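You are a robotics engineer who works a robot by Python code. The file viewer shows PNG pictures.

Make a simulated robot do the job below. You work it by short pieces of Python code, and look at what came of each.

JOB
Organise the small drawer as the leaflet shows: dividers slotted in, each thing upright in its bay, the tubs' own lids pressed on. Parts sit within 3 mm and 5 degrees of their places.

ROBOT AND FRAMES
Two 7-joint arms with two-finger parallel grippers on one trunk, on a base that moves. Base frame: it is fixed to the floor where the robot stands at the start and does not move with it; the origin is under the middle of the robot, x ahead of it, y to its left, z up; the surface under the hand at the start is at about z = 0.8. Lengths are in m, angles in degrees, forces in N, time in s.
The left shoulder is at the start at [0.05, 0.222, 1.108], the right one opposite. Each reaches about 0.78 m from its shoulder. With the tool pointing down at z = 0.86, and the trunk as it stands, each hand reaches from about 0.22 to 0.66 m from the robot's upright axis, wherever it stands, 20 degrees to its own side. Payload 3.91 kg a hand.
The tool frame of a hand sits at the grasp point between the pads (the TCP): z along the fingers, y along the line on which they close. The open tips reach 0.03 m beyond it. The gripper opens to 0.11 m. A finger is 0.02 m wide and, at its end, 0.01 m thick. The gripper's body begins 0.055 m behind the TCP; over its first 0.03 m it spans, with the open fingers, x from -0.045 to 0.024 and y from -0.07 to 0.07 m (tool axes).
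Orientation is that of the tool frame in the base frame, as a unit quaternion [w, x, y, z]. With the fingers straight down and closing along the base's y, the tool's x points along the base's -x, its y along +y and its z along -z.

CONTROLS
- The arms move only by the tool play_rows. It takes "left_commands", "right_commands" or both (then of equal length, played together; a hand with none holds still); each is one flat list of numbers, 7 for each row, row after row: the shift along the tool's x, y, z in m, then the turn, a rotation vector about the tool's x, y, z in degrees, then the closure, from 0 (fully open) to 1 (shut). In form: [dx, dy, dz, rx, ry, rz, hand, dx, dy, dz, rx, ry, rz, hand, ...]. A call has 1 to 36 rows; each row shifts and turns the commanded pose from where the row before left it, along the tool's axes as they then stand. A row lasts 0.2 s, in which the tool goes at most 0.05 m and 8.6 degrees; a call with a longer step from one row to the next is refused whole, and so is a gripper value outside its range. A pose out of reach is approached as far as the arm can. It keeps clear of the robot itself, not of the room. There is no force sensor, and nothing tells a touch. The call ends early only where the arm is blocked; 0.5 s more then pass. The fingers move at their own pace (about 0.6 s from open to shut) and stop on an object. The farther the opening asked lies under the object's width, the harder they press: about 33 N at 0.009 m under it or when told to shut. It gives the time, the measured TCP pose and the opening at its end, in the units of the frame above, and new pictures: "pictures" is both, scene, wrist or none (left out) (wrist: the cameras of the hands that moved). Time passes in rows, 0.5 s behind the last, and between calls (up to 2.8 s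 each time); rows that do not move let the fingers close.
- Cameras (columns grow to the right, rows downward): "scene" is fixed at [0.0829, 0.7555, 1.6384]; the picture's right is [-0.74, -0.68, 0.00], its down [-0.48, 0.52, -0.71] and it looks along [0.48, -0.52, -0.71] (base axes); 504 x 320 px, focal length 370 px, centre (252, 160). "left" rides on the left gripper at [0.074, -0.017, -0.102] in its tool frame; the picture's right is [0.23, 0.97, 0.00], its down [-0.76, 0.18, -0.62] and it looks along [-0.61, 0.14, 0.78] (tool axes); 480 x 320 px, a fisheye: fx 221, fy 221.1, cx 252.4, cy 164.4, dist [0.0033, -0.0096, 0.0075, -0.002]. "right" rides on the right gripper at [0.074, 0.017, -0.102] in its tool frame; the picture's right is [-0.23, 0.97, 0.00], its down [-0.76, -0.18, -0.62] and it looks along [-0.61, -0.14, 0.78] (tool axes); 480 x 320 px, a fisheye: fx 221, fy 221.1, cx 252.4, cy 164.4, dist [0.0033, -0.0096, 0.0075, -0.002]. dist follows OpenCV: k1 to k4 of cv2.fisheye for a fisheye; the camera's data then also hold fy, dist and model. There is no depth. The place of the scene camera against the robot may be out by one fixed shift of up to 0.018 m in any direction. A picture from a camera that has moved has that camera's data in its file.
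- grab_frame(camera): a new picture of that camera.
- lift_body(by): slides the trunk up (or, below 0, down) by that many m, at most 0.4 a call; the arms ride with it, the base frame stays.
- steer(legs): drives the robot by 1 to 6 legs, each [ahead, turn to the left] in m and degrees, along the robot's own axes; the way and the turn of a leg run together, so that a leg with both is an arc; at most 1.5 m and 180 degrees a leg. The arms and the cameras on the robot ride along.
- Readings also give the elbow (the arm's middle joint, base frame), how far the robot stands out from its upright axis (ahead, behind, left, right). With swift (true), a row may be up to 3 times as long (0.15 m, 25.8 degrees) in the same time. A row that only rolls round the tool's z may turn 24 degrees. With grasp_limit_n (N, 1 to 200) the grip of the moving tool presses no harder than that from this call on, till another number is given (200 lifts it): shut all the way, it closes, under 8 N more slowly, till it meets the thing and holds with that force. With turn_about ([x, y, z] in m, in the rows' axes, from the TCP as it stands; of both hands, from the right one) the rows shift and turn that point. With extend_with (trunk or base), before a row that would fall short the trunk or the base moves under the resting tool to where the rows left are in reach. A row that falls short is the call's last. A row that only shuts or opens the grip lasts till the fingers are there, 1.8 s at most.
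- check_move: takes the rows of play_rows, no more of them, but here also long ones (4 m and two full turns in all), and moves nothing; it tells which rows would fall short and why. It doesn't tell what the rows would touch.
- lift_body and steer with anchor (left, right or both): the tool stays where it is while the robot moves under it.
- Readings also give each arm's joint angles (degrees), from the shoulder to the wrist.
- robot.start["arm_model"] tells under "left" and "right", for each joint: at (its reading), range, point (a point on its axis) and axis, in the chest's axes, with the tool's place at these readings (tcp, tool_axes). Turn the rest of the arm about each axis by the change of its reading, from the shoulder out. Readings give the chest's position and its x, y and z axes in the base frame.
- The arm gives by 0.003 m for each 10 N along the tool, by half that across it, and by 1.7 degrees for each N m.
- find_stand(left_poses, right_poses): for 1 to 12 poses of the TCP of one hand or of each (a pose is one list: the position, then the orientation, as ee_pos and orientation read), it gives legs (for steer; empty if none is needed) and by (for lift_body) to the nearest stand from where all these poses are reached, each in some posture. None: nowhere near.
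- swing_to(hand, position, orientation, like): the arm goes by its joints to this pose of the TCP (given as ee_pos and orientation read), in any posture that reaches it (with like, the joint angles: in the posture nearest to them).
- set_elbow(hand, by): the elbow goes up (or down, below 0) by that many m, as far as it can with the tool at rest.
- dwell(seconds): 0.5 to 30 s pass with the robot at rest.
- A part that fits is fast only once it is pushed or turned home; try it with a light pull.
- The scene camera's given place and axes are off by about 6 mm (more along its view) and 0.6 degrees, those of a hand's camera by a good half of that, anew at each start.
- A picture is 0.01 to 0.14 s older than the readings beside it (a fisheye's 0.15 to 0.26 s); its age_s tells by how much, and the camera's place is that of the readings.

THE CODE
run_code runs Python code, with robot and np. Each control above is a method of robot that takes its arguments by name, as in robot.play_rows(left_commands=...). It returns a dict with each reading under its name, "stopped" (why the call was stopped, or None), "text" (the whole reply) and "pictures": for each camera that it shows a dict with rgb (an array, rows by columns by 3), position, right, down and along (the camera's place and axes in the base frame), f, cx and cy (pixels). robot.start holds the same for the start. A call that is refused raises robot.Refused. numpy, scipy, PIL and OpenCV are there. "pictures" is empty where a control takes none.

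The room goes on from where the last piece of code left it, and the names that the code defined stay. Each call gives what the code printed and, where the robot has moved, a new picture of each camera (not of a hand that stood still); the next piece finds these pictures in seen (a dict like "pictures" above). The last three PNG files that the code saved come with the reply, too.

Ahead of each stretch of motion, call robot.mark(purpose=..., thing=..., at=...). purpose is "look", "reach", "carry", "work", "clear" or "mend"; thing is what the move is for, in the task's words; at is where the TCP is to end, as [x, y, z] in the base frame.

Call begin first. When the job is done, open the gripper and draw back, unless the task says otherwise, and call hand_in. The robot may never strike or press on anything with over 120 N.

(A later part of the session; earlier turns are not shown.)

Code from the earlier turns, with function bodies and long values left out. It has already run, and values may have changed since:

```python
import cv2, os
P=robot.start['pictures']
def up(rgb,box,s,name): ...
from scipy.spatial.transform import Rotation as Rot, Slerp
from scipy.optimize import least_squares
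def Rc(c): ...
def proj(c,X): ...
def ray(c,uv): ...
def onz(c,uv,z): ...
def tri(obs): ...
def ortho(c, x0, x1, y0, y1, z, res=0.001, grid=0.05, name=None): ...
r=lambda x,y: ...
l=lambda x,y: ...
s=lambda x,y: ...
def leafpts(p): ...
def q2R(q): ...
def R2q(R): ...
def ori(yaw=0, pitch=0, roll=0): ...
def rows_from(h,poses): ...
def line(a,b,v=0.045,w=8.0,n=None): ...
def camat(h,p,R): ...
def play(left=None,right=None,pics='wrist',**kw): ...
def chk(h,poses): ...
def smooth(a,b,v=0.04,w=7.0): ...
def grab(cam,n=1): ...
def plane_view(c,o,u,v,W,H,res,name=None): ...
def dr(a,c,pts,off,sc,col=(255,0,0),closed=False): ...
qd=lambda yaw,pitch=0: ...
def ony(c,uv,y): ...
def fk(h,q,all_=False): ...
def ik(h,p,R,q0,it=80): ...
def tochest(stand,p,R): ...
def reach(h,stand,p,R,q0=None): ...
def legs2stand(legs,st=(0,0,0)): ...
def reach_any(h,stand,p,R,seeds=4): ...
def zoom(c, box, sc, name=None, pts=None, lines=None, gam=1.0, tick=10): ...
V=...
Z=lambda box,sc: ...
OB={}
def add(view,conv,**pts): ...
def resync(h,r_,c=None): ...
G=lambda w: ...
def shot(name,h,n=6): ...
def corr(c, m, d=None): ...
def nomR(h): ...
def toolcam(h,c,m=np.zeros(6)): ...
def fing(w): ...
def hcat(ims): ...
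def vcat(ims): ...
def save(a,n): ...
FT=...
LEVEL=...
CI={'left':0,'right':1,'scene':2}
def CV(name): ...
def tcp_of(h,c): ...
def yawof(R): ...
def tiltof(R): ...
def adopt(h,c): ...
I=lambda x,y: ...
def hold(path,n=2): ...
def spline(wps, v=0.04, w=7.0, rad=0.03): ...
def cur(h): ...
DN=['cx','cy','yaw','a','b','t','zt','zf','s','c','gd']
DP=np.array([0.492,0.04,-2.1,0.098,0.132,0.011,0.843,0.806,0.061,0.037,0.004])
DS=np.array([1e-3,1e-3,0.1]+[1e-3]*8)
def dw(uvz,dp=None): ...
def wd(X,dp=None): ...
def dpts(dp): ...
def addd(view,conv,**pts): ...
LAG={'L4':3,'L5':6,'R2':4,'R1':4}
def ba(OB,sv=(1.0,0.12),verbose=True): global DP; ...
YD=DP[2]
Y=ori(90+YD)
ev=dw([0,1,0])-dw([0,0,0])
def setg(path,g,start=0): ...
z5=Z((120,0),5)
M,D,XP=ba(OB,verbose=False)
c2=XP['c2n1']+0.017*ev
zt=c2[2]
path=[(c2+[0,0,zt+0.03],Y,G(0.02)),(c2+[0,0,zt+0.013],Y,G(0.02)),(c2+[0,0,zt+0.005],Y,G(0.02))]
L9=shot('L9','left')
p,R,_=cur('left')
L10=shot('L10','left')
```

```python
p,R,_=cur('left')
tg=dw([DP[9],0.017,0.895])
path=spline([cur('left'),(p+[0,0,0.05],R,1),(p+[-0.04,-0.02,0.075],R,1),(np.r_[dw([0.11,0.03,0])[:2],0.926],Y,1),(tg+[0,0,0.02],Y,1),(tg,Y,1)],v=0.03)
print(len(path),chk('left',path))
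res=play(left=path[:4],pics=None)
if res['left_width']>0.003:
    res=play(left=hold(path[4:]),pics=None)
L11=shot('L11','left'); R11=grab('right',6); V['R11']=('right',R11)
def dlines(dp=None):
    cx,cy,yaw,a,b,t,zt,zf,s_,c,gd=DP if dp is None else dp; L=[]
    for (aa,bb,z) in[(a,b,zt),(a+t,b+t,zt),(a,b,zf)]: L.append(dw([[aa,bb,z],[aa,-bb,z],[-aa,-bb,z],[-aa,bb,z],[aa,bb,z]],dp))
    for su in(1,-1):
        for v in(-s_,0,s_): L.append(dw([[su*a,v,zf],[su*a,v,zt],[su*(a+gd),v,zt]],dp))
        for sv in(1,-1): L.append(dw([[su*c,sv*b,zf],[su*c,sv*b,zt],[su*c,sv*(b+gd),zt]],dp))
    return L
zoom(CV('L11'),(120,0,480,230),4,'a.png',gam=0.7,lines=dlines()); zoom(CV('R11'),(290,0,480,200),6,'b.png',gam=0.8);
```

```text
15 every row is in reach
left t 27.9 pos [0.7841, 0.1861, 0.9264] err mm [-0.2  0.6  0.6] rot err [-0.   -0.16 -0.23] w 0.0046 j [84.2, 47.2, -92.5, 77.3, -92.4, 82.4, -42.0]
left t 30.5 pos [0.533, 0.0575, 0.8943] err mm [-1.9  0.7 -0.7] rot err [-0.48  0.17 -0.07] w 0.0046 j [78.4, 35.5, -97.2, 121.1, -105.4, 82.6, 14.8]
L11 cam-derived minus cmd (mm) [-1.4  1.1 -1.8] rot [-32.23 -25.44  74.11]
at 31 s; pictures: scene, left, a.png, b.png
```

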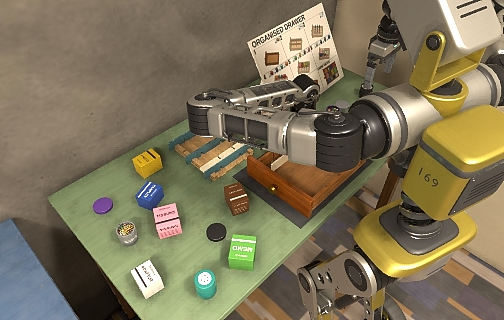

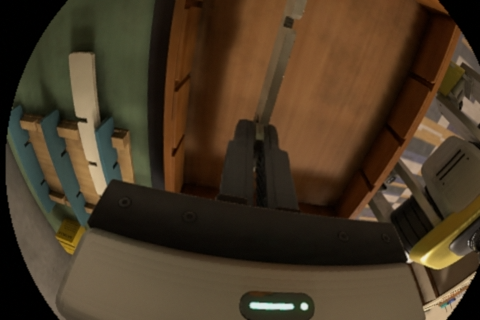

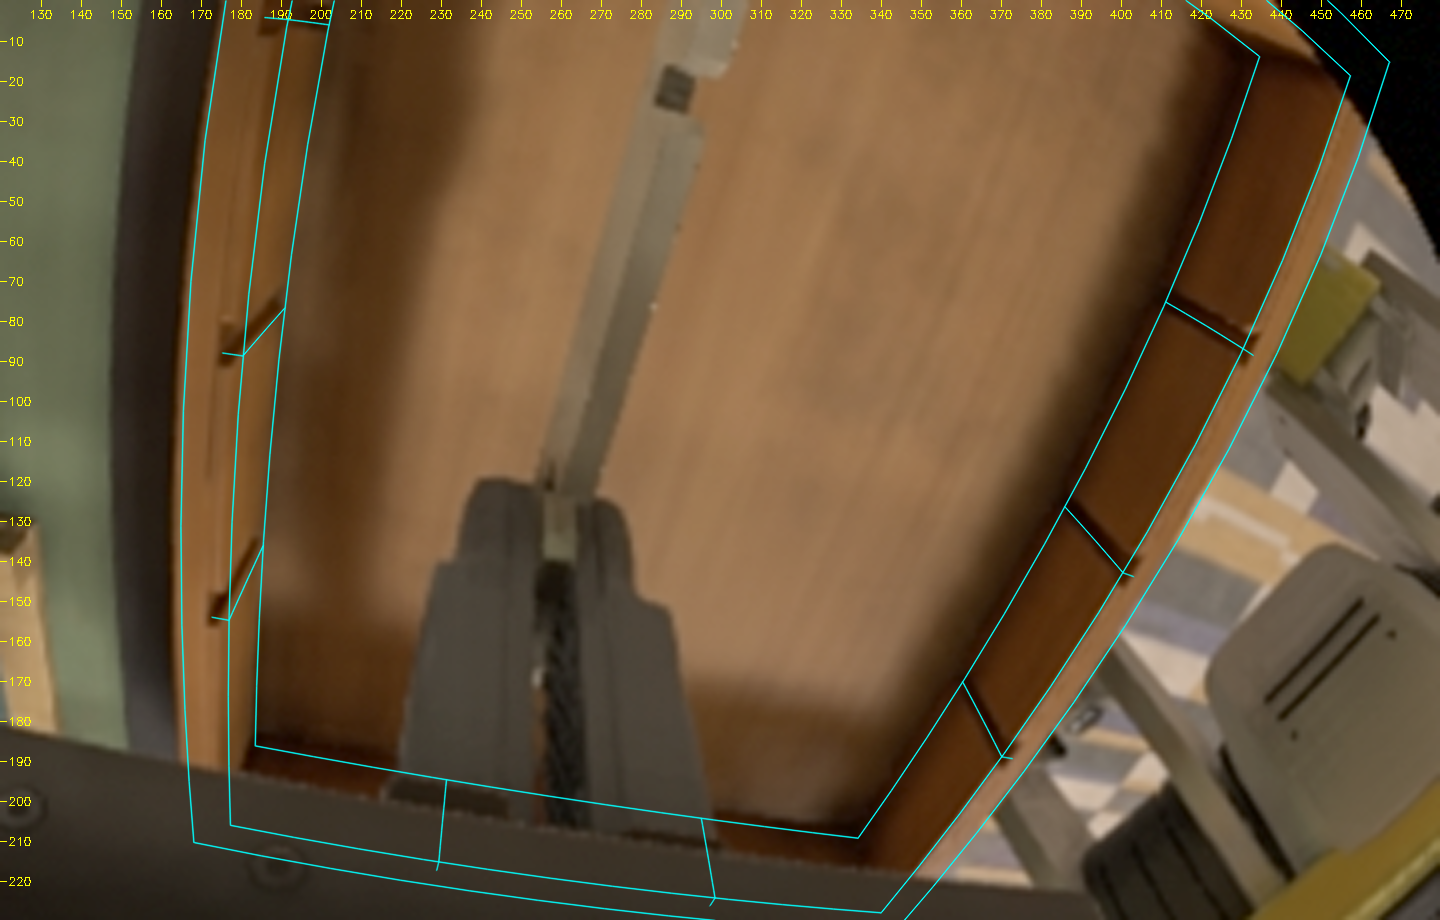

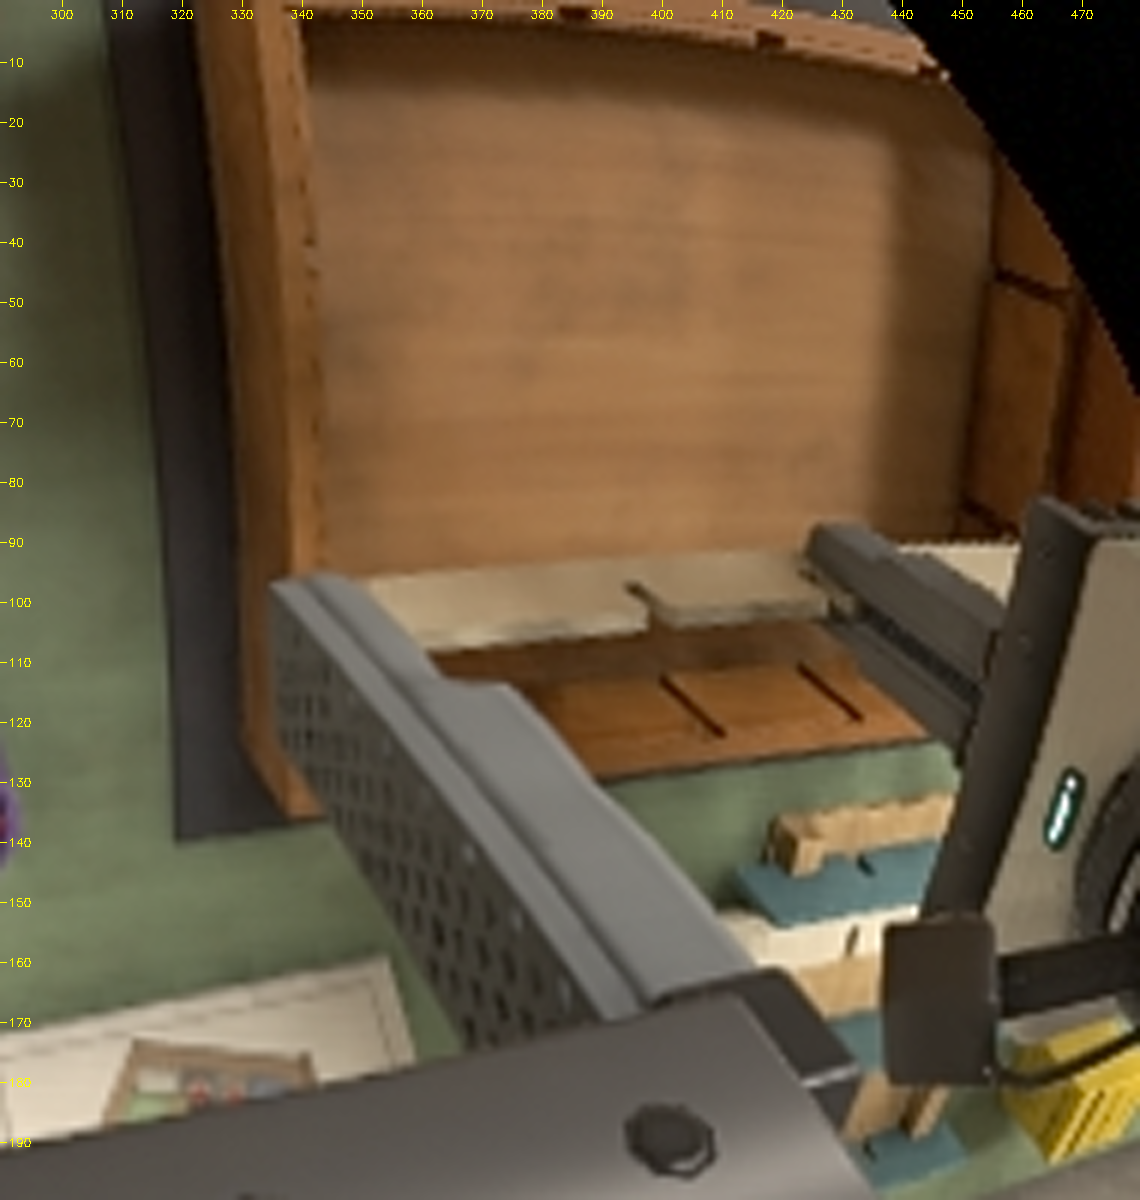

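```python
from scipy.ndimage import map_coordinates, gaussian_filter
def samp(img,uv): return np.stack([map_coordinates(img[...,k],[uv[...,1],uv[...,0]],order=1,mode='nearest') for k in range(3)],-1)
def prep(c): return gaussian_filter((c['rgb']/255.)**0.8*255,(0.5,0.5,0))
def find_edges(c,img,A,B,n,Rr=3.0,kind='e',mask=None,thr=4.0):
    t=(np.arange(n)+0.5)/n; X=A+(B-A)*t[:,None]; uv=proj(c,X); tg=proj(c,X+(B-A)*1e-3)-uv; tg/=np.linalg.norm(tg,axis=1)[:,None]; nr=np.c_[-tg[:,1],tg[:,0]]
    s_=np.arange(-Rr-2,Rr+2.01,0.25); G_=uv[:,None,None,:]+s_[None,:,None,None]*nr[:,None,None,:]+np.array([-1.5,-.5,.5,1.5])[None,None,:,None]*tg[:,None,None,:]
    pr=samp(img,G_).mean(2)
    if kind=='e': g=np.linalg.norm(pr[:,4:]-pr[:,:-4],axis=2); ss=s_[2:-2]; g=g[:,6:-6]; ss=ss[6:-6]
    else:
        l_=pr.mean(2); k=8; g=(l_[:,:-2*k]+l_[:,2*k:])/2-l_[:,k:-k]; ss=s_[k:-k]
    out=[]; H,W=img.shape[:2]
    for i in range(n):
        u,v=uv[i]
        if not(3<u<W-4 and 3<v<H-4): continue
        if mask is not None and mask[int(v),int(u)]: continue
        gi=g[i]*np.exp(-0.5*(ss/(1.2*Rr))**2); j=np.argmax(gi)
        if j==0 or j==len(ss)-1 or g[i,j]<thr: continue
        lo=max(0,j-5);hi=min(len(ss),j+6); w=np.maximum(g[i,lo:hi]-0.6*g[i,lo:hi].max(),0); d=(w*ss[lo:hi]).sum()/w.sum()
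        out.append((t[i],*(uv[i]+d*nr[i]),*nr[i],g[i,j]))
    return np.array(out).reshape(-1,6)
def handmask(h,w,extra=None,grow=4):
    m=np.zeros((320,480),np.uint8); tc=toolcam(h,P[h],M[CI[h]])
    body={'left':[(108,179),(250,203),(395,220),(412,262),(480,300),(480,320),(0,320),(50,300),(86,222)],'right':[(104,211),(250,196),(420,167),(444,212),(480,270),(480,320),(50,320),(87,258)]}[h]
    cv2.fillPoly(m,[np.array(body,np.int32)],1)
    for sg in(-1,1):
        for (z0,z1,t0,t1,xw) in[(0.031,0.008,0.011,0.012,0.0105),(0.012,-0.06,0.017,0.022,0.0125)]:
            pts=[[x,sg*(w/2+y),z] for x in(-xw,xw) for z,tt in((z0,t0),(z1,t1)) for y in(0,tt)]
            cv2.fillConvexPoly(m,cv2.convexHull(proj(tc,pts).astype(np.int32)),1)
    if extra is not None:
        for e in extra: cv2.fillConvexPoly(m,cv2.convexHull(np.array(e).astype(np.int32)),1)
    yy,xx=np.mgrid[:320,:480]; m[np.hypot(xx-252.4,yy-164.4)>242]=1
    return cv2.dilate(m,np.ones((2*grow+1,2*grow+1),np.uint8))
def boxpts(c0,R,hs): return np.array([c0+R.apply(np.array([i,j,k])*hs) for i in(-1,1) for j in(-1,1) for k in(-1,1)])
def occluded(cpos,X,boxes,eps=0.0012):
    # boxes: (centre, Rotation, half sizes) in the world
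    occ=np.zeros(len(X),bool)
    for c0,R,hs in boxes:
        o=R.inv().apply(cpos-c0); d=R.inv().apply(X-cpos); hs=np.array(hs)-eps*0.3
        with np.errstate(divide='ignore',invalid='ignore'):
            t1=(-hs-o)/d; t2=(hs-o)/d
        tn=np.minimum(t1,t2).max(1); tf=np.maximum(t1,t2).min(1)
        occ|=(tn<tf)&(tn<1-eps/np.linalg.norm(d,axis=1))&(tf>0)
    return occ
# extra params: mat u, v-, v+, z ; drawer bottom z ; panel
MN=['mu0','mu1','mv0','mv1','mz','pu','pv','pz','t2']; MP=np.array([-0.124,0.1435,-0.1645,0.1944,0.8025,0.119,0.1556,0.8765,0.011])
def dedges(dp,mp):
    cx,cy,yaw,a,b,t,zt,zf,s_,c,gd=dp; mu0,mu1,mv0,mv1,mz,pu,pv,pz,t2=mp; E={}
    A=a+t;B=b+t2
    E['matF']=([mu1,mv0,mz],[mu1,mv1,mz]);E['matN']=([mu0,mv0,mz],[mu0,mv1,mz]);E['matL']=([mu0,mv1,mz],[mu1,mv1,mz]);E['matR']=([mu0,mv0,mz],[mu1,mv0,mz])
    E['oF']=([A,-B,zt],[A,b,zt]);E['oN']=([-A,-B,zt],[-A,b,zt]);E['oR']=([-A,-B,zt],[A,-B,zt])
    E['bF']=([A,-B,mz],[A,b,mz]);E['bN']=([-A,-B,mz],[-A,b,mz]);E['bR']=([-A,-B,mz],[A,-B,mz])
    E['iF']=([a,-b,zt],[a,b,zt]);E['iN']=([-a,-b,zt],[-a,b,zt]);E['iR']=([-a,-b,zt],[a,-b,zt]);E['iL']=([-a,b,zt],[a,b,zt])
    E['pL']=([-pu,pv,pz],[pu,pv,pz]);E['pB']=([-pu,pv,mz],[pu,pv,mz])
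    for i in range(3): E['gN%d'%i]=([-a,(i-1)*s_,zf+0.004],[-a,(i-1)*s_,zt-0.007]); E['gF%d'%i]=([a,(i-1)*s_,zf+0.004],[a,(i-1)*s_,zt-0.007])
    for n_,su in(('N',-1),('F',1)): E['gL'+n_]=([su*c,b,zf+0.004],[su*c,b,zt-0.007])
    W=dw(np.array(list(E.values())).reshape(-1,3),dp).reshape(-1,2,3); return dict(zip(E,W))
def dboxes():
    cx,cy,yaw,a,b,t,zt,zf,s_,c,gd=DP; R=Rot.from_euler('z',yaw,degrees=True); z0=MP[4]; zc=(zt+z0)/2; hz=(zt-z0)/2; t2=MP[8]
    return [(dw([a+t/2,0,zc]),R,[t/2,b+t2,hz]),(dw([-a-t/2,0,zc]),R,[t/2,b+t2,hz]),(dw([0,b+t2/2,zc]),R,[a+t,t2/2,hz]),(dw([0,-b-t2/2,zc]),R,[a+t,t2/2,hz]),
            (dw([0,(b+t2+MP[6])/2,(MP[7]+z0)/2]),R,[MP[5],(MP[6]-b-t2)/2,(MP[7]-z0)/2])]
def view_edges(c,mask,names=None,Rr=3.0,boxes=(),step=5):
    img=prep(c); E=dedges(DP,MP); out={}; cu=wd(c['position']); bx=dboxes()+list(boxes); a,b,t=DP[3:6]
    for k,(A,B) in E.items():
        if names is not None and k not in names: continue
        if names is None:
            if k=='oF' and cu[0]>a+t or k=='oN' and cu[0]<-a-t or k=='oR' and cu[1]<-b-t: continue
            if k=='iF' and cu[0]<a or k=='iR' and cu[1]>-b or k=='iL': continue
            if k[:2]=='gF' or k[:2]=='gL' and cu[1]>0: continue
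        L_=np.linalg.norm(np.diff(proj(c,np.linspace(A,B,8)),axis=0),axis=1).sum()
        n=max(2,int(L_/(step if k[0]!='g' else 3)))
        o=find_edges(c,img,A,B,n,Rr,'r' if k[0]=='g' else 'e',mask,thr=2.0 if k[0]=='g' else 6.0)
        if len(o):
            X=A+(B-A)*o[:,:1]; ok=~occluded(c['position'],X,bx)
            for dx in([0.002,0,0],[-0.002,0,0],[0,0.002,0],[0,-0.002,0]): ok&=~occluded(c['position'],X+dx,list(boxes))
            if ok.sum()>0: out[k]=o[ok]
    return out
def eres(c,ed,E):
    return {k:((proj(c,E[k][0]+(E[k][1]-E[k][0])*o[:,:1])-o[:,1:3])*o[:,3:5]).sum(1) for k,o in ed.items()}
V['L11']=('left',L11)
MK={'L0':handmask('left',0.11),'L3':handmask('left',0.11),'R0':handmask('right',0.11),'R3':handmask('right',0.11),'R2':handmask('right',0.11),'L7':handmask('left',0.0),'L11':handmask('left',0.005,[[(250,125),(270,128),(310,0),(283,0)]]),'L4':handmask('left',0.068),'L8':handmask('left',0.02)}
m=np.zeros((320,504),np.uint8); cv2.fillPoly(m,[np.array([(262,100),(262,141),(283,150),(284,160),(312,167),(325,175),(345,175),(357,162),(385,160),(385,100)])],1); cv2.fillPoly(m,[np.array([(220,185),(240,179),(251,195),(251,212),(232,218)])],1); MK['S3']=m
ED={v:view_edges(CV(v),MK[v]) for v in MK}
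def show_edges(v,box,sc,c=None,ed=None):
    c=CV(v) if c is None else c; ed=ED[v] if ed is None else ed
    return zoom(c,box,sc,gam=0.7,pts=np.vstack([o[:,1:3] for o in ed.values()]),tick=20)
save(vcat([hcat([show_edges('L11',(130,0,480,230),2.4),show_edges('L7',(130,0,450,230),2.4)]),hcat([show_edges('R0',(230,20,440,175),3),show_edges('R3',(295,0,480,150),3)]),hcat([show_edges('L3',(120,0,320,120),3),show_edges('L0',(100,60,300,210),2.4),show_edges('S3',(225,135,385,235),3)])]),'a.png')
for v in ED: print(v,{k:(len(e),round(float(np.median(e)),1)) for k,e in eres(CV(v),ED[v],dedges(DP,MP)).items()})
```

```text
L0 {'matN': (36, 0.7), 'matL': (19, 0.6), 'matR': (2, 0.3), 'oR': (9, 0.1), 'bN': (27, -0.2), 'iN': (22, 0.7), 'pL': (14, 1.2)}
L3 {'matF': (22, -0.6), 'matN': (1, -0.0), 'matL': (19, -0.0), 'matR': (1, 0.1), 'oF': (19, -0.4), 'oN': (3, 0.0), 'oR': (20, 0.1), 'iN': (6, 0.3), 'pL': (20, 0.7)}
R0 {'matF': (2, -0.3), 'matN': (34, 0.6), 'matL': (1, 0.4), 'matR': (24, -0.7), 'oF': (11, -0.0), 'bN': (27, 0.0), 'bR': (20, -0.6), 'iN': (28, 0.5), 'iR': (16, -0.4), 'pL': (19, 0.2), 'gLN': (2, -0.2), 'gLF': (2, -0.5)}
R3 {'matF': (15, -0.3), 'matR': (27, -1.0), 'oF': (12, -0.4), 'bR': (17, -0.2), 'iN': (10, 0.6), 'iR': (15, -1.1), 'pL': (6, -2.7), 'gN0': (1, -1.1), 'gN1': (2, -0.8), 'gLF': (2, -0.2)}
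R2 {'matN': (28, 0.3), 'matL': (1, 0.4), 'matR': (19, -0.5), 'bN': (15, -0.6), 'bR': (17, 0.1), 'iN': (11, 0.1), 'iR': (7, -0.4), 'pL': (6, -1.2)}
L7 {'matF': (37, -0.7), 'matN': (1, 0.8), 'matR': (3, -0.3), 'oF': (38, -0.8), 'oN': (41, 0.2), 'oR': (9, 0.3), 'iN': (38, 0.9), 'gN0': (3, 0.3), 'gN1': (3, 0.7), 'gN2': (3, 0.3)}
L11 {'matF': (35, -1.4), 'oF': (37, -1.6), 'oN': (37, -0.5), 'iN': (39, 0.1), 'gN0': (4, -0.8), 'gN1': (4, 1.2), 'gN2': (4, 0.9)}
L4 {'matF': (19, -2.7), 'matN': (1, 0.4), 'matL': (24, 0.3), 'bF': (17, -0.9), 'iF': (12, -1.9), 'iN': (1, 0.2), 'pL': (18, 0.1)}
L8 {'matF': (16, -2.7), 'matL': (16, 0.8), 'bF': (12, 0.2), 'iF': (5, -0.8), 'pL': (2, 1.4)}
S3 {'matF': (7, -0.5), 'matN': (19, 0.5), 'matL': (14, 0.5), 'oF': (4, -0.4), 'bN': (14, -0.0), 'iN': (3, 0.4), 'pL': (14, 0.0), 'pB': (15, -0.2)}
at 31 s; pictures: a.png
```

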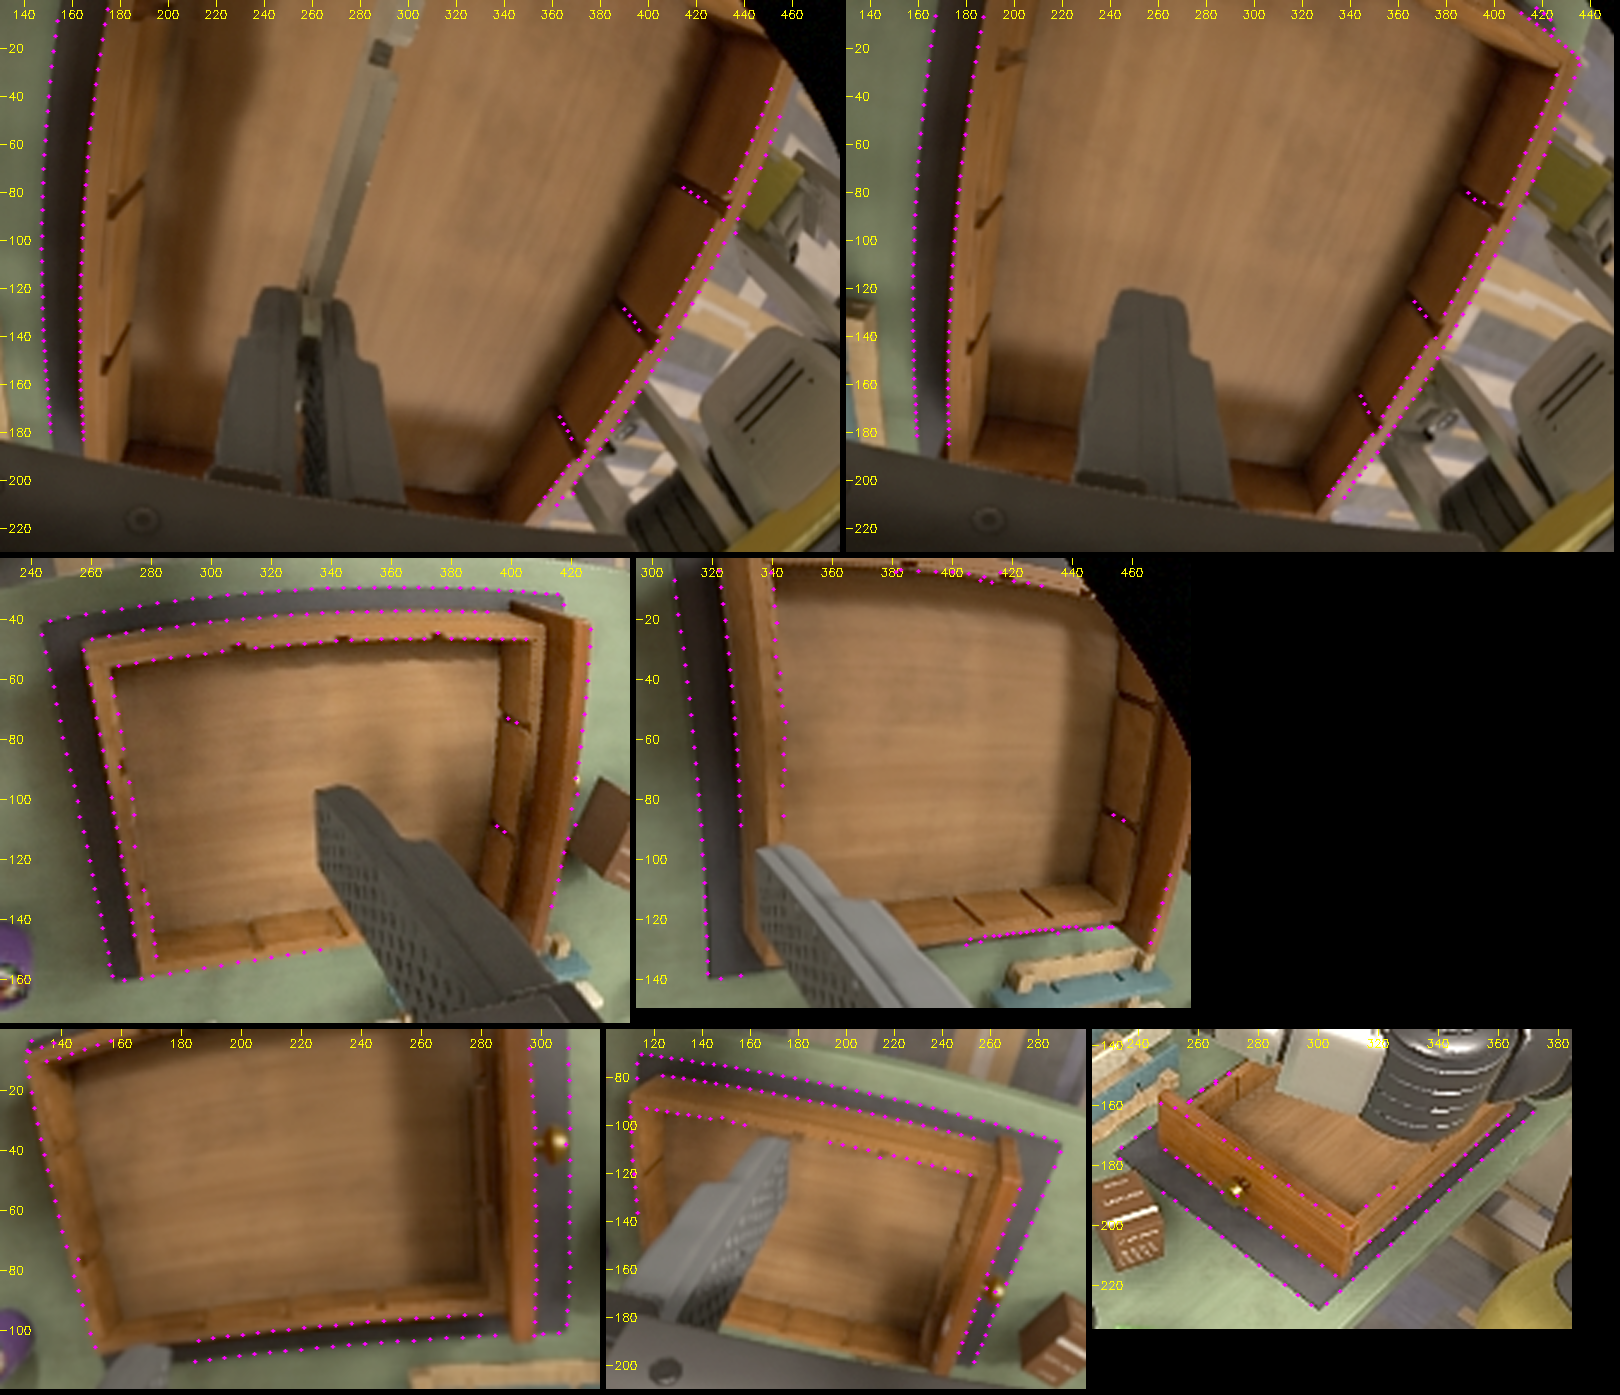

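```python
addd('L11',Z((120,0),4),gbF1=(221,345),gbF2=(211,609),gfF1=(280,302),gfF2=(258,541),gbN0=(1251,349),gbN1=(1130,572),gbN2=(1011,756),gfN0=(1168,297),gfN1=(1069,504),gfN2=(966,679))
for k in('@flFL','@flNL'): OB[k].pop('L7',None)
DROP={'R3':['matF','pL','gN0','gN1'],'R2':['pL'],'L4':['matF','iF','iN','matN'],'L8':['matF','iF','pL'],'L3':['matN','iN'],'S3':['iN','matF'],'L7':['matN']}
def ba(sv=(1.0,0.13),verbose=True):
    global DP,MP,M,D,XP
    names=[k for k in OB if len(OB[k])>1 and k[0]!='@']; dn=[k for k in OB if k[0]=='@']; views=sorted({v for k in names+dn for v in OB[k]}|set(ED)); hv=[v for v in views if V[v][0]!='scene']
    X0=np.array([tri([(CV(v),uv) for v,uv in OB[k].items()])[0] for k in names]); DP0=DP.copy(); MP0=MP.copy(); n1=23+len(DP); n0=n1+len(MP)
    def un(x): return x[:18].reshape(3,6),dict(zip(hv,x[n0:n0+6*len(hv)].reshape(-1,6))),x[n0+6*len(hv):].reshape(-1,3)/1000+X0,DP0+x[23:n1]*DS,MP0+x[n1:n0]/1000
    vk={v:[k for k in names+dn if v in OB[k]] for v in views}; vo={v:np.array([OB[k][v] for k in vk[v]]).reshape(-1,2) for v in views}
    ek={v:[k for k in ED.get(v,{}) if k not in DROP.get(v,[])] for v in views}
    eo={v:np.vstack([ED[v][k] for k in ek[v]]) for v in views if ek[v]}; ec={v:[len(ED[v][k]) for k in ek[v]] for v in eo}
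    def f(x,rep=False):
        M,D,X,dp,mp=un(x); out=[]; F=x[18:23]; A=dict(zip(names,X)); A.update(dpts(dp)); E=dedges(dp,mp)
        for v in views:
            c=corr(V[v][1],M[CI[V[v][0]]],D.get(v)); e=np.zeros((1,2))
            if vk[v]: e=proj(c,[A[k] for k in vk[v]])-vo[v]; out.append(e.ravel()/0.45)
            ee=np.zeros(1)
            if v in eo:
                S=np.repeat(np.array([E[k] for k in ek[v]]),ec[v],0); o=eo[v]
                ee=((proj(c,S[:,0]+(S[:,1]-S[:,0])*o[:,:1])-o[:,1:3])*o[:,3:5]).sum(1); out.append(ee/0.7)
            if rep: print(v,'rms %.2f %.2f'%(np.sqrt((e**2).mean()),np.sqrt((ee**2).mean())),D.get(v,np.zeros(1)).round(2),[(k,q.round(1).tolist()) for k,q in zip(vk[v],e) if np.abs(q).max()>1.0],{k:round(float(np.median(q)),1) for k,q in zip(ek[v],np.split(ee,np.cumsum(ec.get(v,[0]))[:-1])) if abs(np.median(q))>0.45})
        tc={h:toolcam(h,P[h],M[CI[h]]) for h in('left','right')}
        for h,k,sx,sy,uv in FT:
            p=np.array([sx*(10+F[0]),sy*((55,30)[k]+F[1+2*k]),30+F[2+2*k]])/1000; e=proj(tc[h],p)[0]-uv; out.append(e/0.7)
        for h,uv in YZERO:
            d=ray(tc[h],uv[:2])[0]; q=tc[h]['position']+d*(uv[2]-tc[h]['position'][2])/d[2]; out.append([q[1]/0.0002])
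        out.append(F/[1,1.5,1.5,5,3])
        for g in LEVEL:
            z=np.array([A[k][2] for k in g if k in A]); out.append((z-z.mean())/0.0003)
        out+=[(M[:2]/[2,2,2,.3,.3,.3]).ravel(),M[2]/[10,10,10,.6,.6,.6]]+[D[v]/([sv[0]]*3+[sv[1]]*3)/LAG.get(v,1) for v in hv]
        return np.concatenate(out)
    x0=np.zeros(n0+6*len(hv)+3*len(names)); x0[:18]=M.ravel(); x0[n0:n0+6*len(hv)]=np.concatenate([D.get(v,np.zeros(6)) for v in hv])
    r_=least_squares(f,x0,loss='soft_l1',f_scale=1.5,max_nfev=15)
    M,D,X,DP,MP=un(r_.x); XP=dict(zip(names,X)); sd=np.sqrt(np.diag(np.linalg.inv(r_.jac.T@r_.jac)))
    if verbose: f(r_.x,True); print('cost',r_.cost,'F',r_.x[18:23]);print(M.round(2)); print(sd[:18].reshape(3,6).round(2)); print(dict(zip(DN,DP.round(4).tolist())),sd[23:n1].round(2)); print(dict(zip(MN,MP.round(4).tolist())))
YZERO=[('left',(293.7,25.5,0.0055)),('left',(262.3,129.5,0.0055))]
import time; t0=time.time(); ba(); print(time.time()-t0)
def inhand(h,uv,z):
    return onz(toolcam(h,P[h],M[CI[h]]),uv,z)
for z in(0.004,0.0055,0.007):
    q=inhand('left',[(293.7,25.5),(262.3,129.5)],z); print(z,q.tolist(),np.linalg.norm(q[0]-q[1]))
p,R=tcp_of('left',CV('L11')); print(wd(p),yawof(R)-DP[2],tiltof(R))
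```

```text
L0 rms 0.47 0.41 [-0.08  0.25 -1.18  0.02  0.03 -0.04] [] {'matR': 0.8}
L11 rms 0.50 0.54 [ 0.09  0.3   0.8  -0.02  0.07 -0.01] [] {'gN0': -1.2, 'gN1': 0.5}
L3 rms 0.40 0.35 [-0.73  0.27  0.11  0.05 -0.09 -0.09] [('matFL', [-0.1, 1.1]), ('@flFL', [1.5, 0.5])] {'matR': 0.5}
L4 rms 0.33 0.80 [-1.18  0.15 -1.71  0.05  0.01 -0.15] [] {}
L5 rms 0.19 0.00 [-1.45  5.04 -5.55 -0.1   0.25  0.18] [] {}
L7 rms 0.47 0.30 [-0.1  -1.    0.63  0.04 -0.06  0.07] [('@gfN1', [0.1, 1.3])] {'gN0': 0.7, 'gN1': 0.5}
L8 rms 0.39 0.73 [-0.2   0.14 -0.53 -0.22  0.04  0.04] [] {}
R0 rms 0.41 0.37 [ 0.44 -0.08 -0.02  0.02  0.11 -0.04] [] {}
R2 rms 0.20 0.32 [-0.35 -0.5   1.29 -0.14 -0.23  0.24] [] {}
R3 rms 0.43 0.50 [ 0.29 -0.43  0.01  0.04 -0.    0.08] [('@gbF1', [-1.2, 0.3]), ('@gbF2', [-1.1, 0.4])] {}
S1 rms 0.20 0.00 [0.] [] {}
S3 rms 0.32 0.44 [0.] [] {'matL': 0.5}
cost 258.4408319553482 F [-0.85    1.6905  0.1316  4.0918 -0.4325]
[[-1.63 -1.39 -3.32 -0.15  0.04 -0.12]
 [-1.01  3.21  4.53 -0.02  0.17  0.31]
 [ 6.71 -1.73  6.37  0.   -0.16  0.17]]
[[0.32 0.65 1.29 0.09 0.1  0.1 ]
 [0.49 0.77 1.41 0.15 0.14 0.13]
 [4.51 4.26 3.   0.21 0.23 0.15]]
{'cx': 0.4938, 'cy': 0.0415, 'yaw': -2.3187, 'a': 0.0996, 'b': 0.1327, 't': 0.0105, 'zt': 0.8459, 'zf': 0.8142, 's': 0.0609, 'c': 0.0406, 'gd': 0.0028} [0.55 0.61 1.11 0.27 0.37 0.13 1.36 1.42 0.21 0.36 0.18]
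{'mu0': -0.126, 'mu1': 0.1436, 'mv0': -0.1661, 'mv1': 0.1947, 'mz': 0.8026, 'pu': 0.0729, 'pv': 0.1564, 'pz': 0.8766, 't2': 0.0104}
29.651821851730347
0.004 [[0.07671847688780495, -0.00029744105583578637, 0.0040000000000000036], [0.018210568650627555, -0.00025390101498020887, 0.0040000000000000036]] 0.05850792443784968
0.0055 [[0.07672157532037302, -2.718604902404026e-05, 0.005500000000000005], [0.017399049524386624, 1.6960208715048608e-05, 0.005500000000000019]] 0.05932254222222395
0.007 [[0.0767246737529411, 0.00024306895778770585, 0.007000000000000006], [0.0165875303981457, 0.0002878214324103061, 0.007000000000000006]] 0.06013716000659823
[0.0388 0.0181 0.8923] 89.82520265102494 [-0.3924  0.1587]
at 31 s; pictures: none, as the robot has not moved
```

```python
MP[5]=0.119
YZERO=[('left',(293.7,25.5,0.0065)),('left',(262.3,129.5,0.0065))]
def dori(yaw,**k): return ori(yaw+DP[2],**k)
def locate(name,mask,boxes=(),names=None,drop=(),show=None,sv=(1.3,0.15),pts=None):
    h,c0=V[name]; d=D.get(name,np.zeros(6)); E=dedges(DP,MP)
    for Rr in(4.0,2.5,2.0):
        ed={k:o for k,o in view_edges(corr(c0,M[CI[h]],d),mask,names,Rr,boxes).items() if k not in drop}
        def f(x):
            c=corr(c0,M[CI[h]],x); o=[e/0.6 for e in eres(c,ed,E).values()]+[x/([sv[0]]*3+[sv[1]]*3)]
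            if pts: o.append(((proj(c,[q[0] for q in pts])-np.array([q[1] for q in pts]))/0.4).ravel())
            return np.concatenate(o)
        r_=least_squares(f,d,loss='soft_l1',f_scale=1.0); d=r_.x
    D[name]=d; ED[name]=ed; MK[name]=mask; c=CV(name); p,R=tcp_of(h,c)
    print(name,'d',d.round(2),'sd',np.sqrt(np.diag(np.linalg.inv(r_.jac.T@r_.jac))).round(2),{k:(len(e),round(float(np.median(e)),1)) for k,e in eres(c,ed,E).items()})
    print('  TCP in drawer',wd(p),'yaw %.2f'%(yawof(R)-DP[2]),'tilt',tiltof(R).round(2)); return c
adopt('left',CV('L11'))
Y=dori(90); T=lambda z:(dw([0.0408,0.0167,z]),Y,1.0)
robot.mark(purpose='work',thing='long divider',at=list(T(0.8517)[0]))
res=play(left=hold([T(0.888),T(0.886),T(0.883),T(0.879)]),pics=None)
L12=shot('L12','left'); c=locate('L12',MK['L11'])
R12=grab('right',6); S12=grab('scene',6)
save(hcat([zoom(c,(130,0,480,230),3,gam=0.7,lines=dlines()),zoom(R12,(320,40,480,140),4,gam=0.7)]),'a.png')
save(hcat([zoom(L11,(240,0,320,150),5,gam=0.7),zoom(L12,(240,0,320,150),5,gam=0.7),zoom(S12,(250,140,320,200),10,gam=0.7)]),'b.png')
```

```text
adopt: shift [-1.5  1.1 -2.7] rot [-0.39  0.16 -0.3 ]
left t 31.8 pos [0.5363, 0.055, 0.8802] err mm [ 1.1 -1.5  1.2] rot err [-0.17 -0.32  0.21] w 0.0046 j [77.1, 34.9, -98.2, 119.7, -107.4, 81.8, 14.9]
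L12 cam-derived minus cmd (mm) [ 0.1 -1.1  1.2] rot [-32.17 -25.72  73.63]
L12 d [ 0.4   0.14  2.09  0.03  0.03 -0.11] sd [0.33 0.39 0.22 0.08 0.07 0.08] {'matF': (34, 0.1), 'oF': (35, -0.1), 'oN': (32, -0.2), 'iN': (34, 0.0), 'gN0': (5, -0.8), 'gN1': (5, 1.0), 'gN2': (4, 0.6)}
  TCP in drawer [0.0406 0.0165 0.8783] yaw 90.11 tilt [-0.21 -0.27]
at 32 s; pictures: scene, left, a.png, b.png
```

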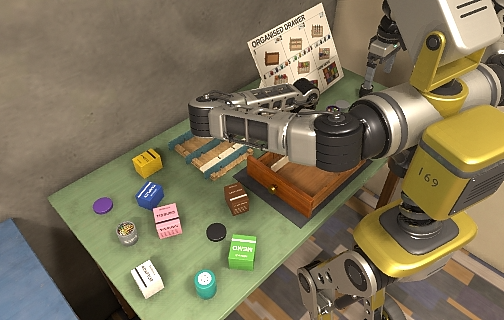

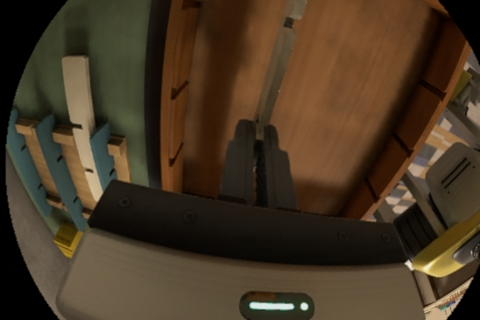

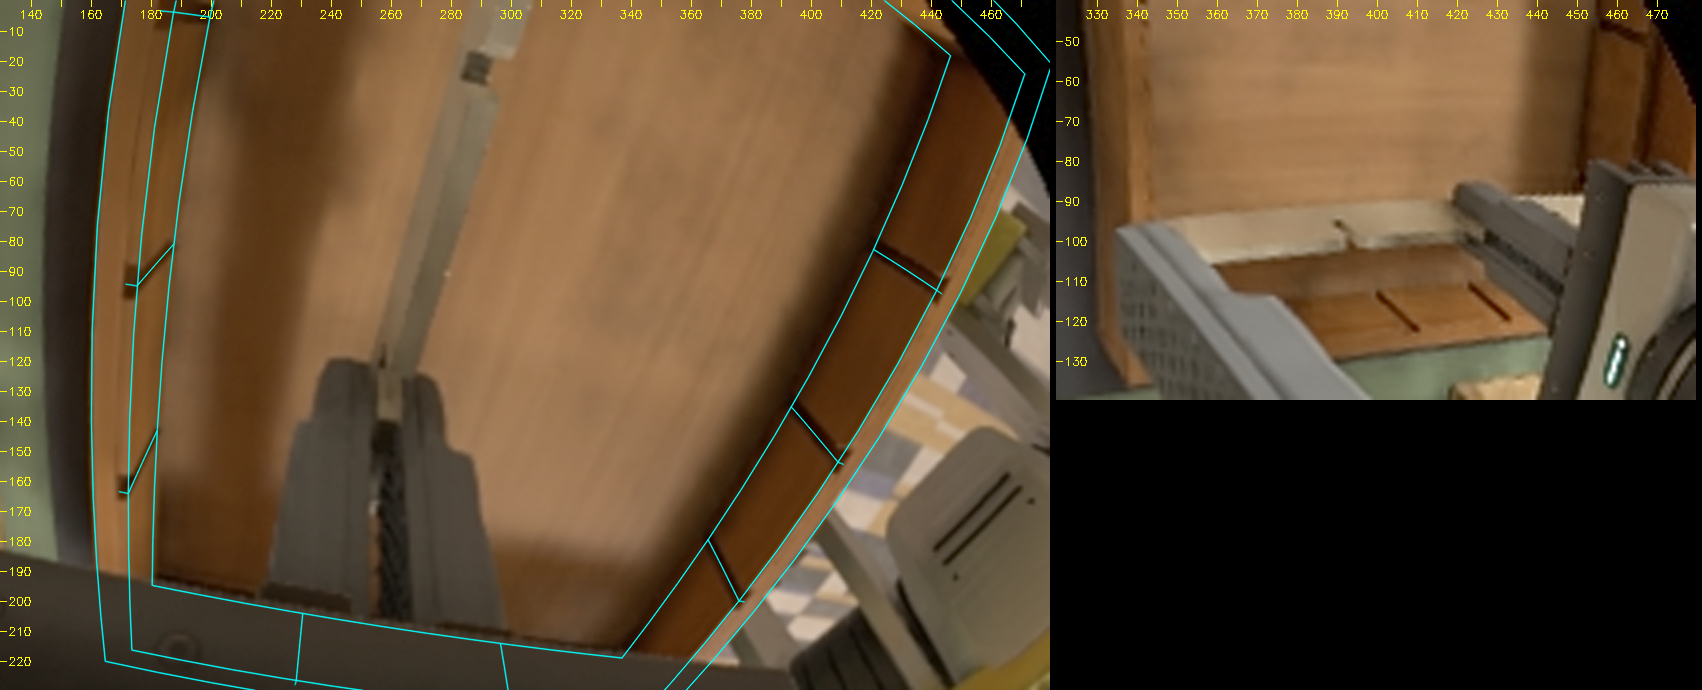

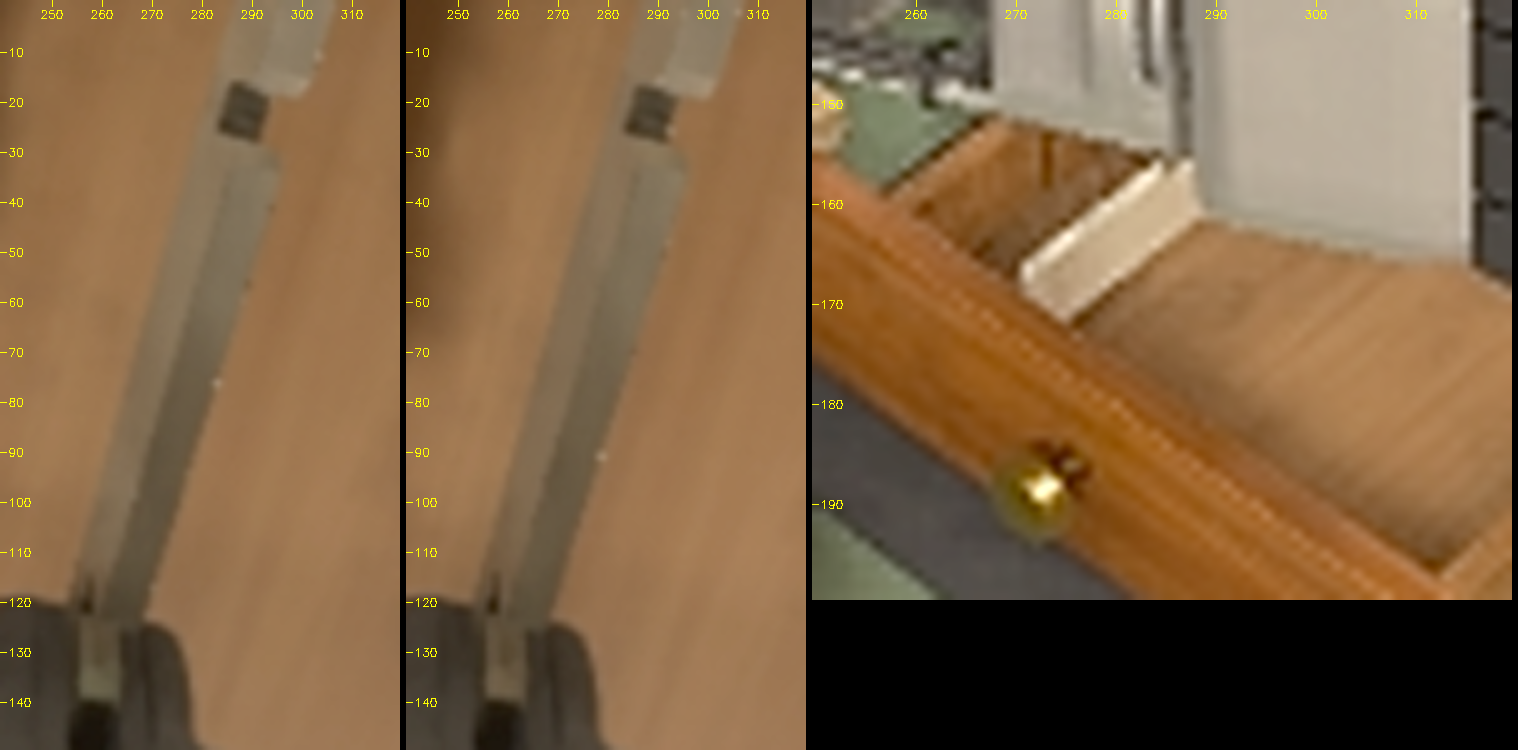

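```python
res=play(left=hold([T(0.871),T(0.862),T(0.855),T(0.851),T(0.8485)]),pics=None)
L13=shot('L13','left'); c=locate('L13',MK['L11'])
R13=grab('right',6); S13=grab('scene',6); V['R13']=('right',R13)
save(hcat([zoom(c,(130,0,480,230),3,gam=0.7),zoom(R13,(320,40,480,140),4,gam=0.7)]),'a.png')
save(hcat([zoom(L12,(240,0,320,150),4,gam=0.7),zoom(L13,(240,0,320,150),4,gam=0.7)]),'b.png')
```

```text
left t 33.3 pos [0.5363, 0.0563, 0.8497] err mm [ 1.1 -0.2  1.2] rot err [-0.17 -0.16  0.21] w 0.0046 j [73.8, 34.2, -100.4, 117.0, -111.4, 79.1, 14.2]
L13 cam-derived minus cmd (mm) [0.7 0.1 2.2] rot [-32.26 -25.61  73.43]
L13 d [ 1.21 -1.65  1.38 -0.07 -0.11 -0.05] sd [0.3  0.34 0.17 0.1  0.07 0.09] {'matF': (32, 0.1), 'oF': (32, -0.1), 'oN': (24, -0.3), 'iN': (25, 0.1), 'gN0': (6, -0.3), 'gN1': (6, -0.1), 'gN2': (4, 1.1)}
  TCP in drawer [0.0406 0.0159 0.8484] yaw 90.20 tilt [-0.09 -0.27]
at 33 s; pictures: scene, left, a.png, b.png
```

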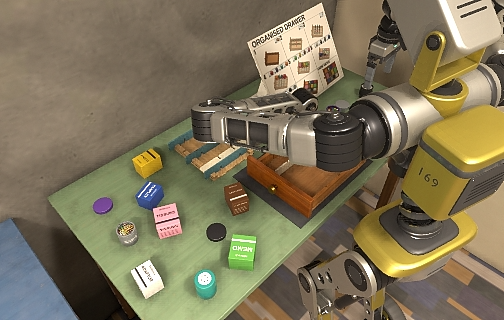

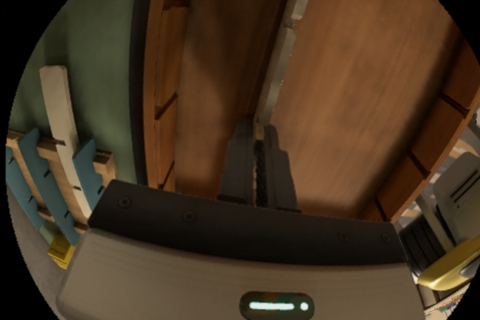

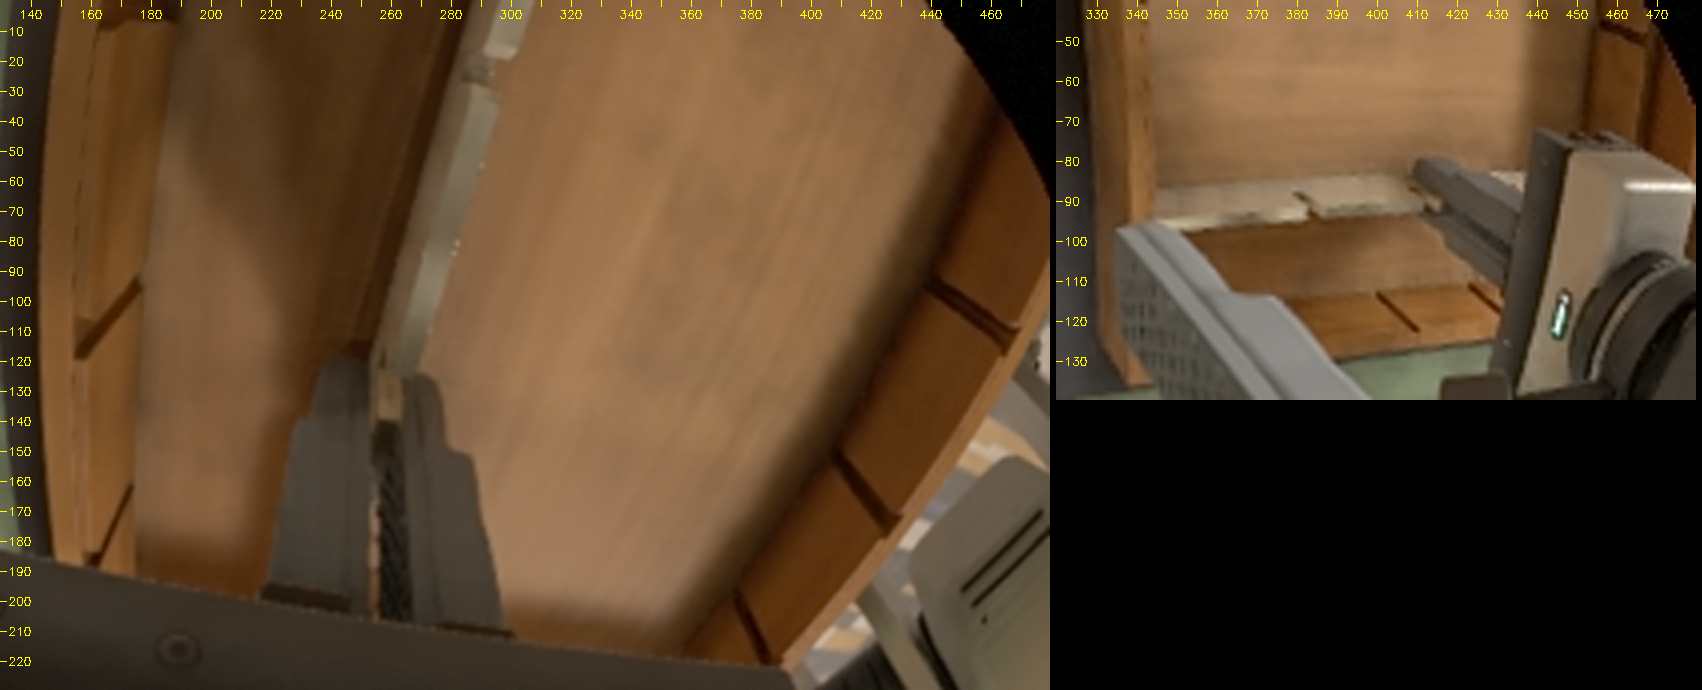

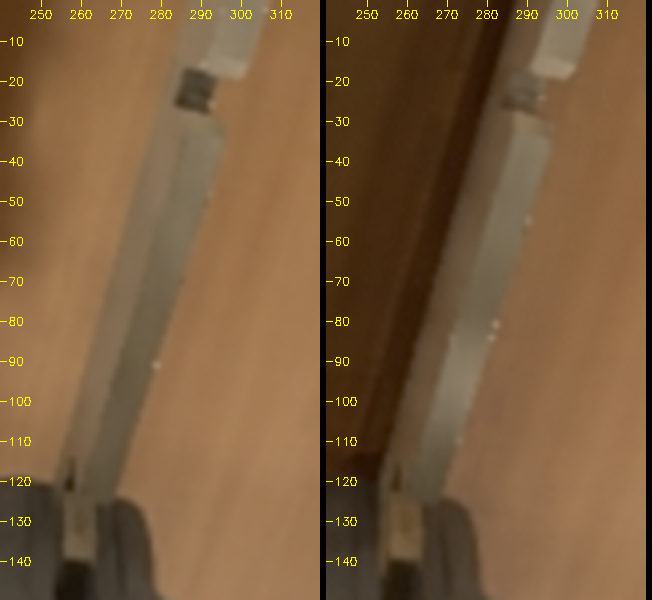

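```python
res=play(left=hold([T(0.846)]),pics=None)
L14=shot('L14','left'); c=locate('L14',MK['L11'])
R14=grab('right',6); V['R14']=('right',R14)
save(hcat([zoom(L13,(240,0,320,150),4,gam=0.7),zoom(L14,(240,0,320,150),4,gam=0.7),zoom(R13,(335,70,425,110),8,gam=0.7)[:,:500],zoom(R14,(335,70,425,110),8,gam=0.7)[:,:500]]),'b.png')
d_=np.abs(R14['rgb'].astype(int)-R13['rgb']).sum(2); print(d_[80:100,345:405].mean(),d_[20:60,345:405].mean())
```

```text
left t 34.0 pos [0.537, 0.0563, 0.8482] err mm [ 1.8 -0.2  2.2] rot err [-0.09 -0.24  0.21] w 0.0046 j [73.5, 34.0, -100.6, 116.7, -111.7, 78.9, 14.2]
L14 cam-derived minus cmd (mm) [0.6 0.1 1. ] rot [-32.32 -25.74  73.51]
L14 d [ 0.77  0.89  1.55 -0.03 -0.05 -0.18] sd [0.28 0.36 0.19 0.1  0.07 0.1 ] {'matF': (32, 0.0), 'oF': (31, -0.0), 'oN': (23, -0.2), 'iN': (25, 0.1), 'gN0': (6, 0.7), 'gN1': (6, -0.3), 'gN2': (4, -0.8)}
  TCP in drawer [0.0405 0.0182 0.8462] yaw 90.22 tilt [-0.01 -0.31]
20.175 7.7025
at 34 s; pictures: scene, left, b.png
```

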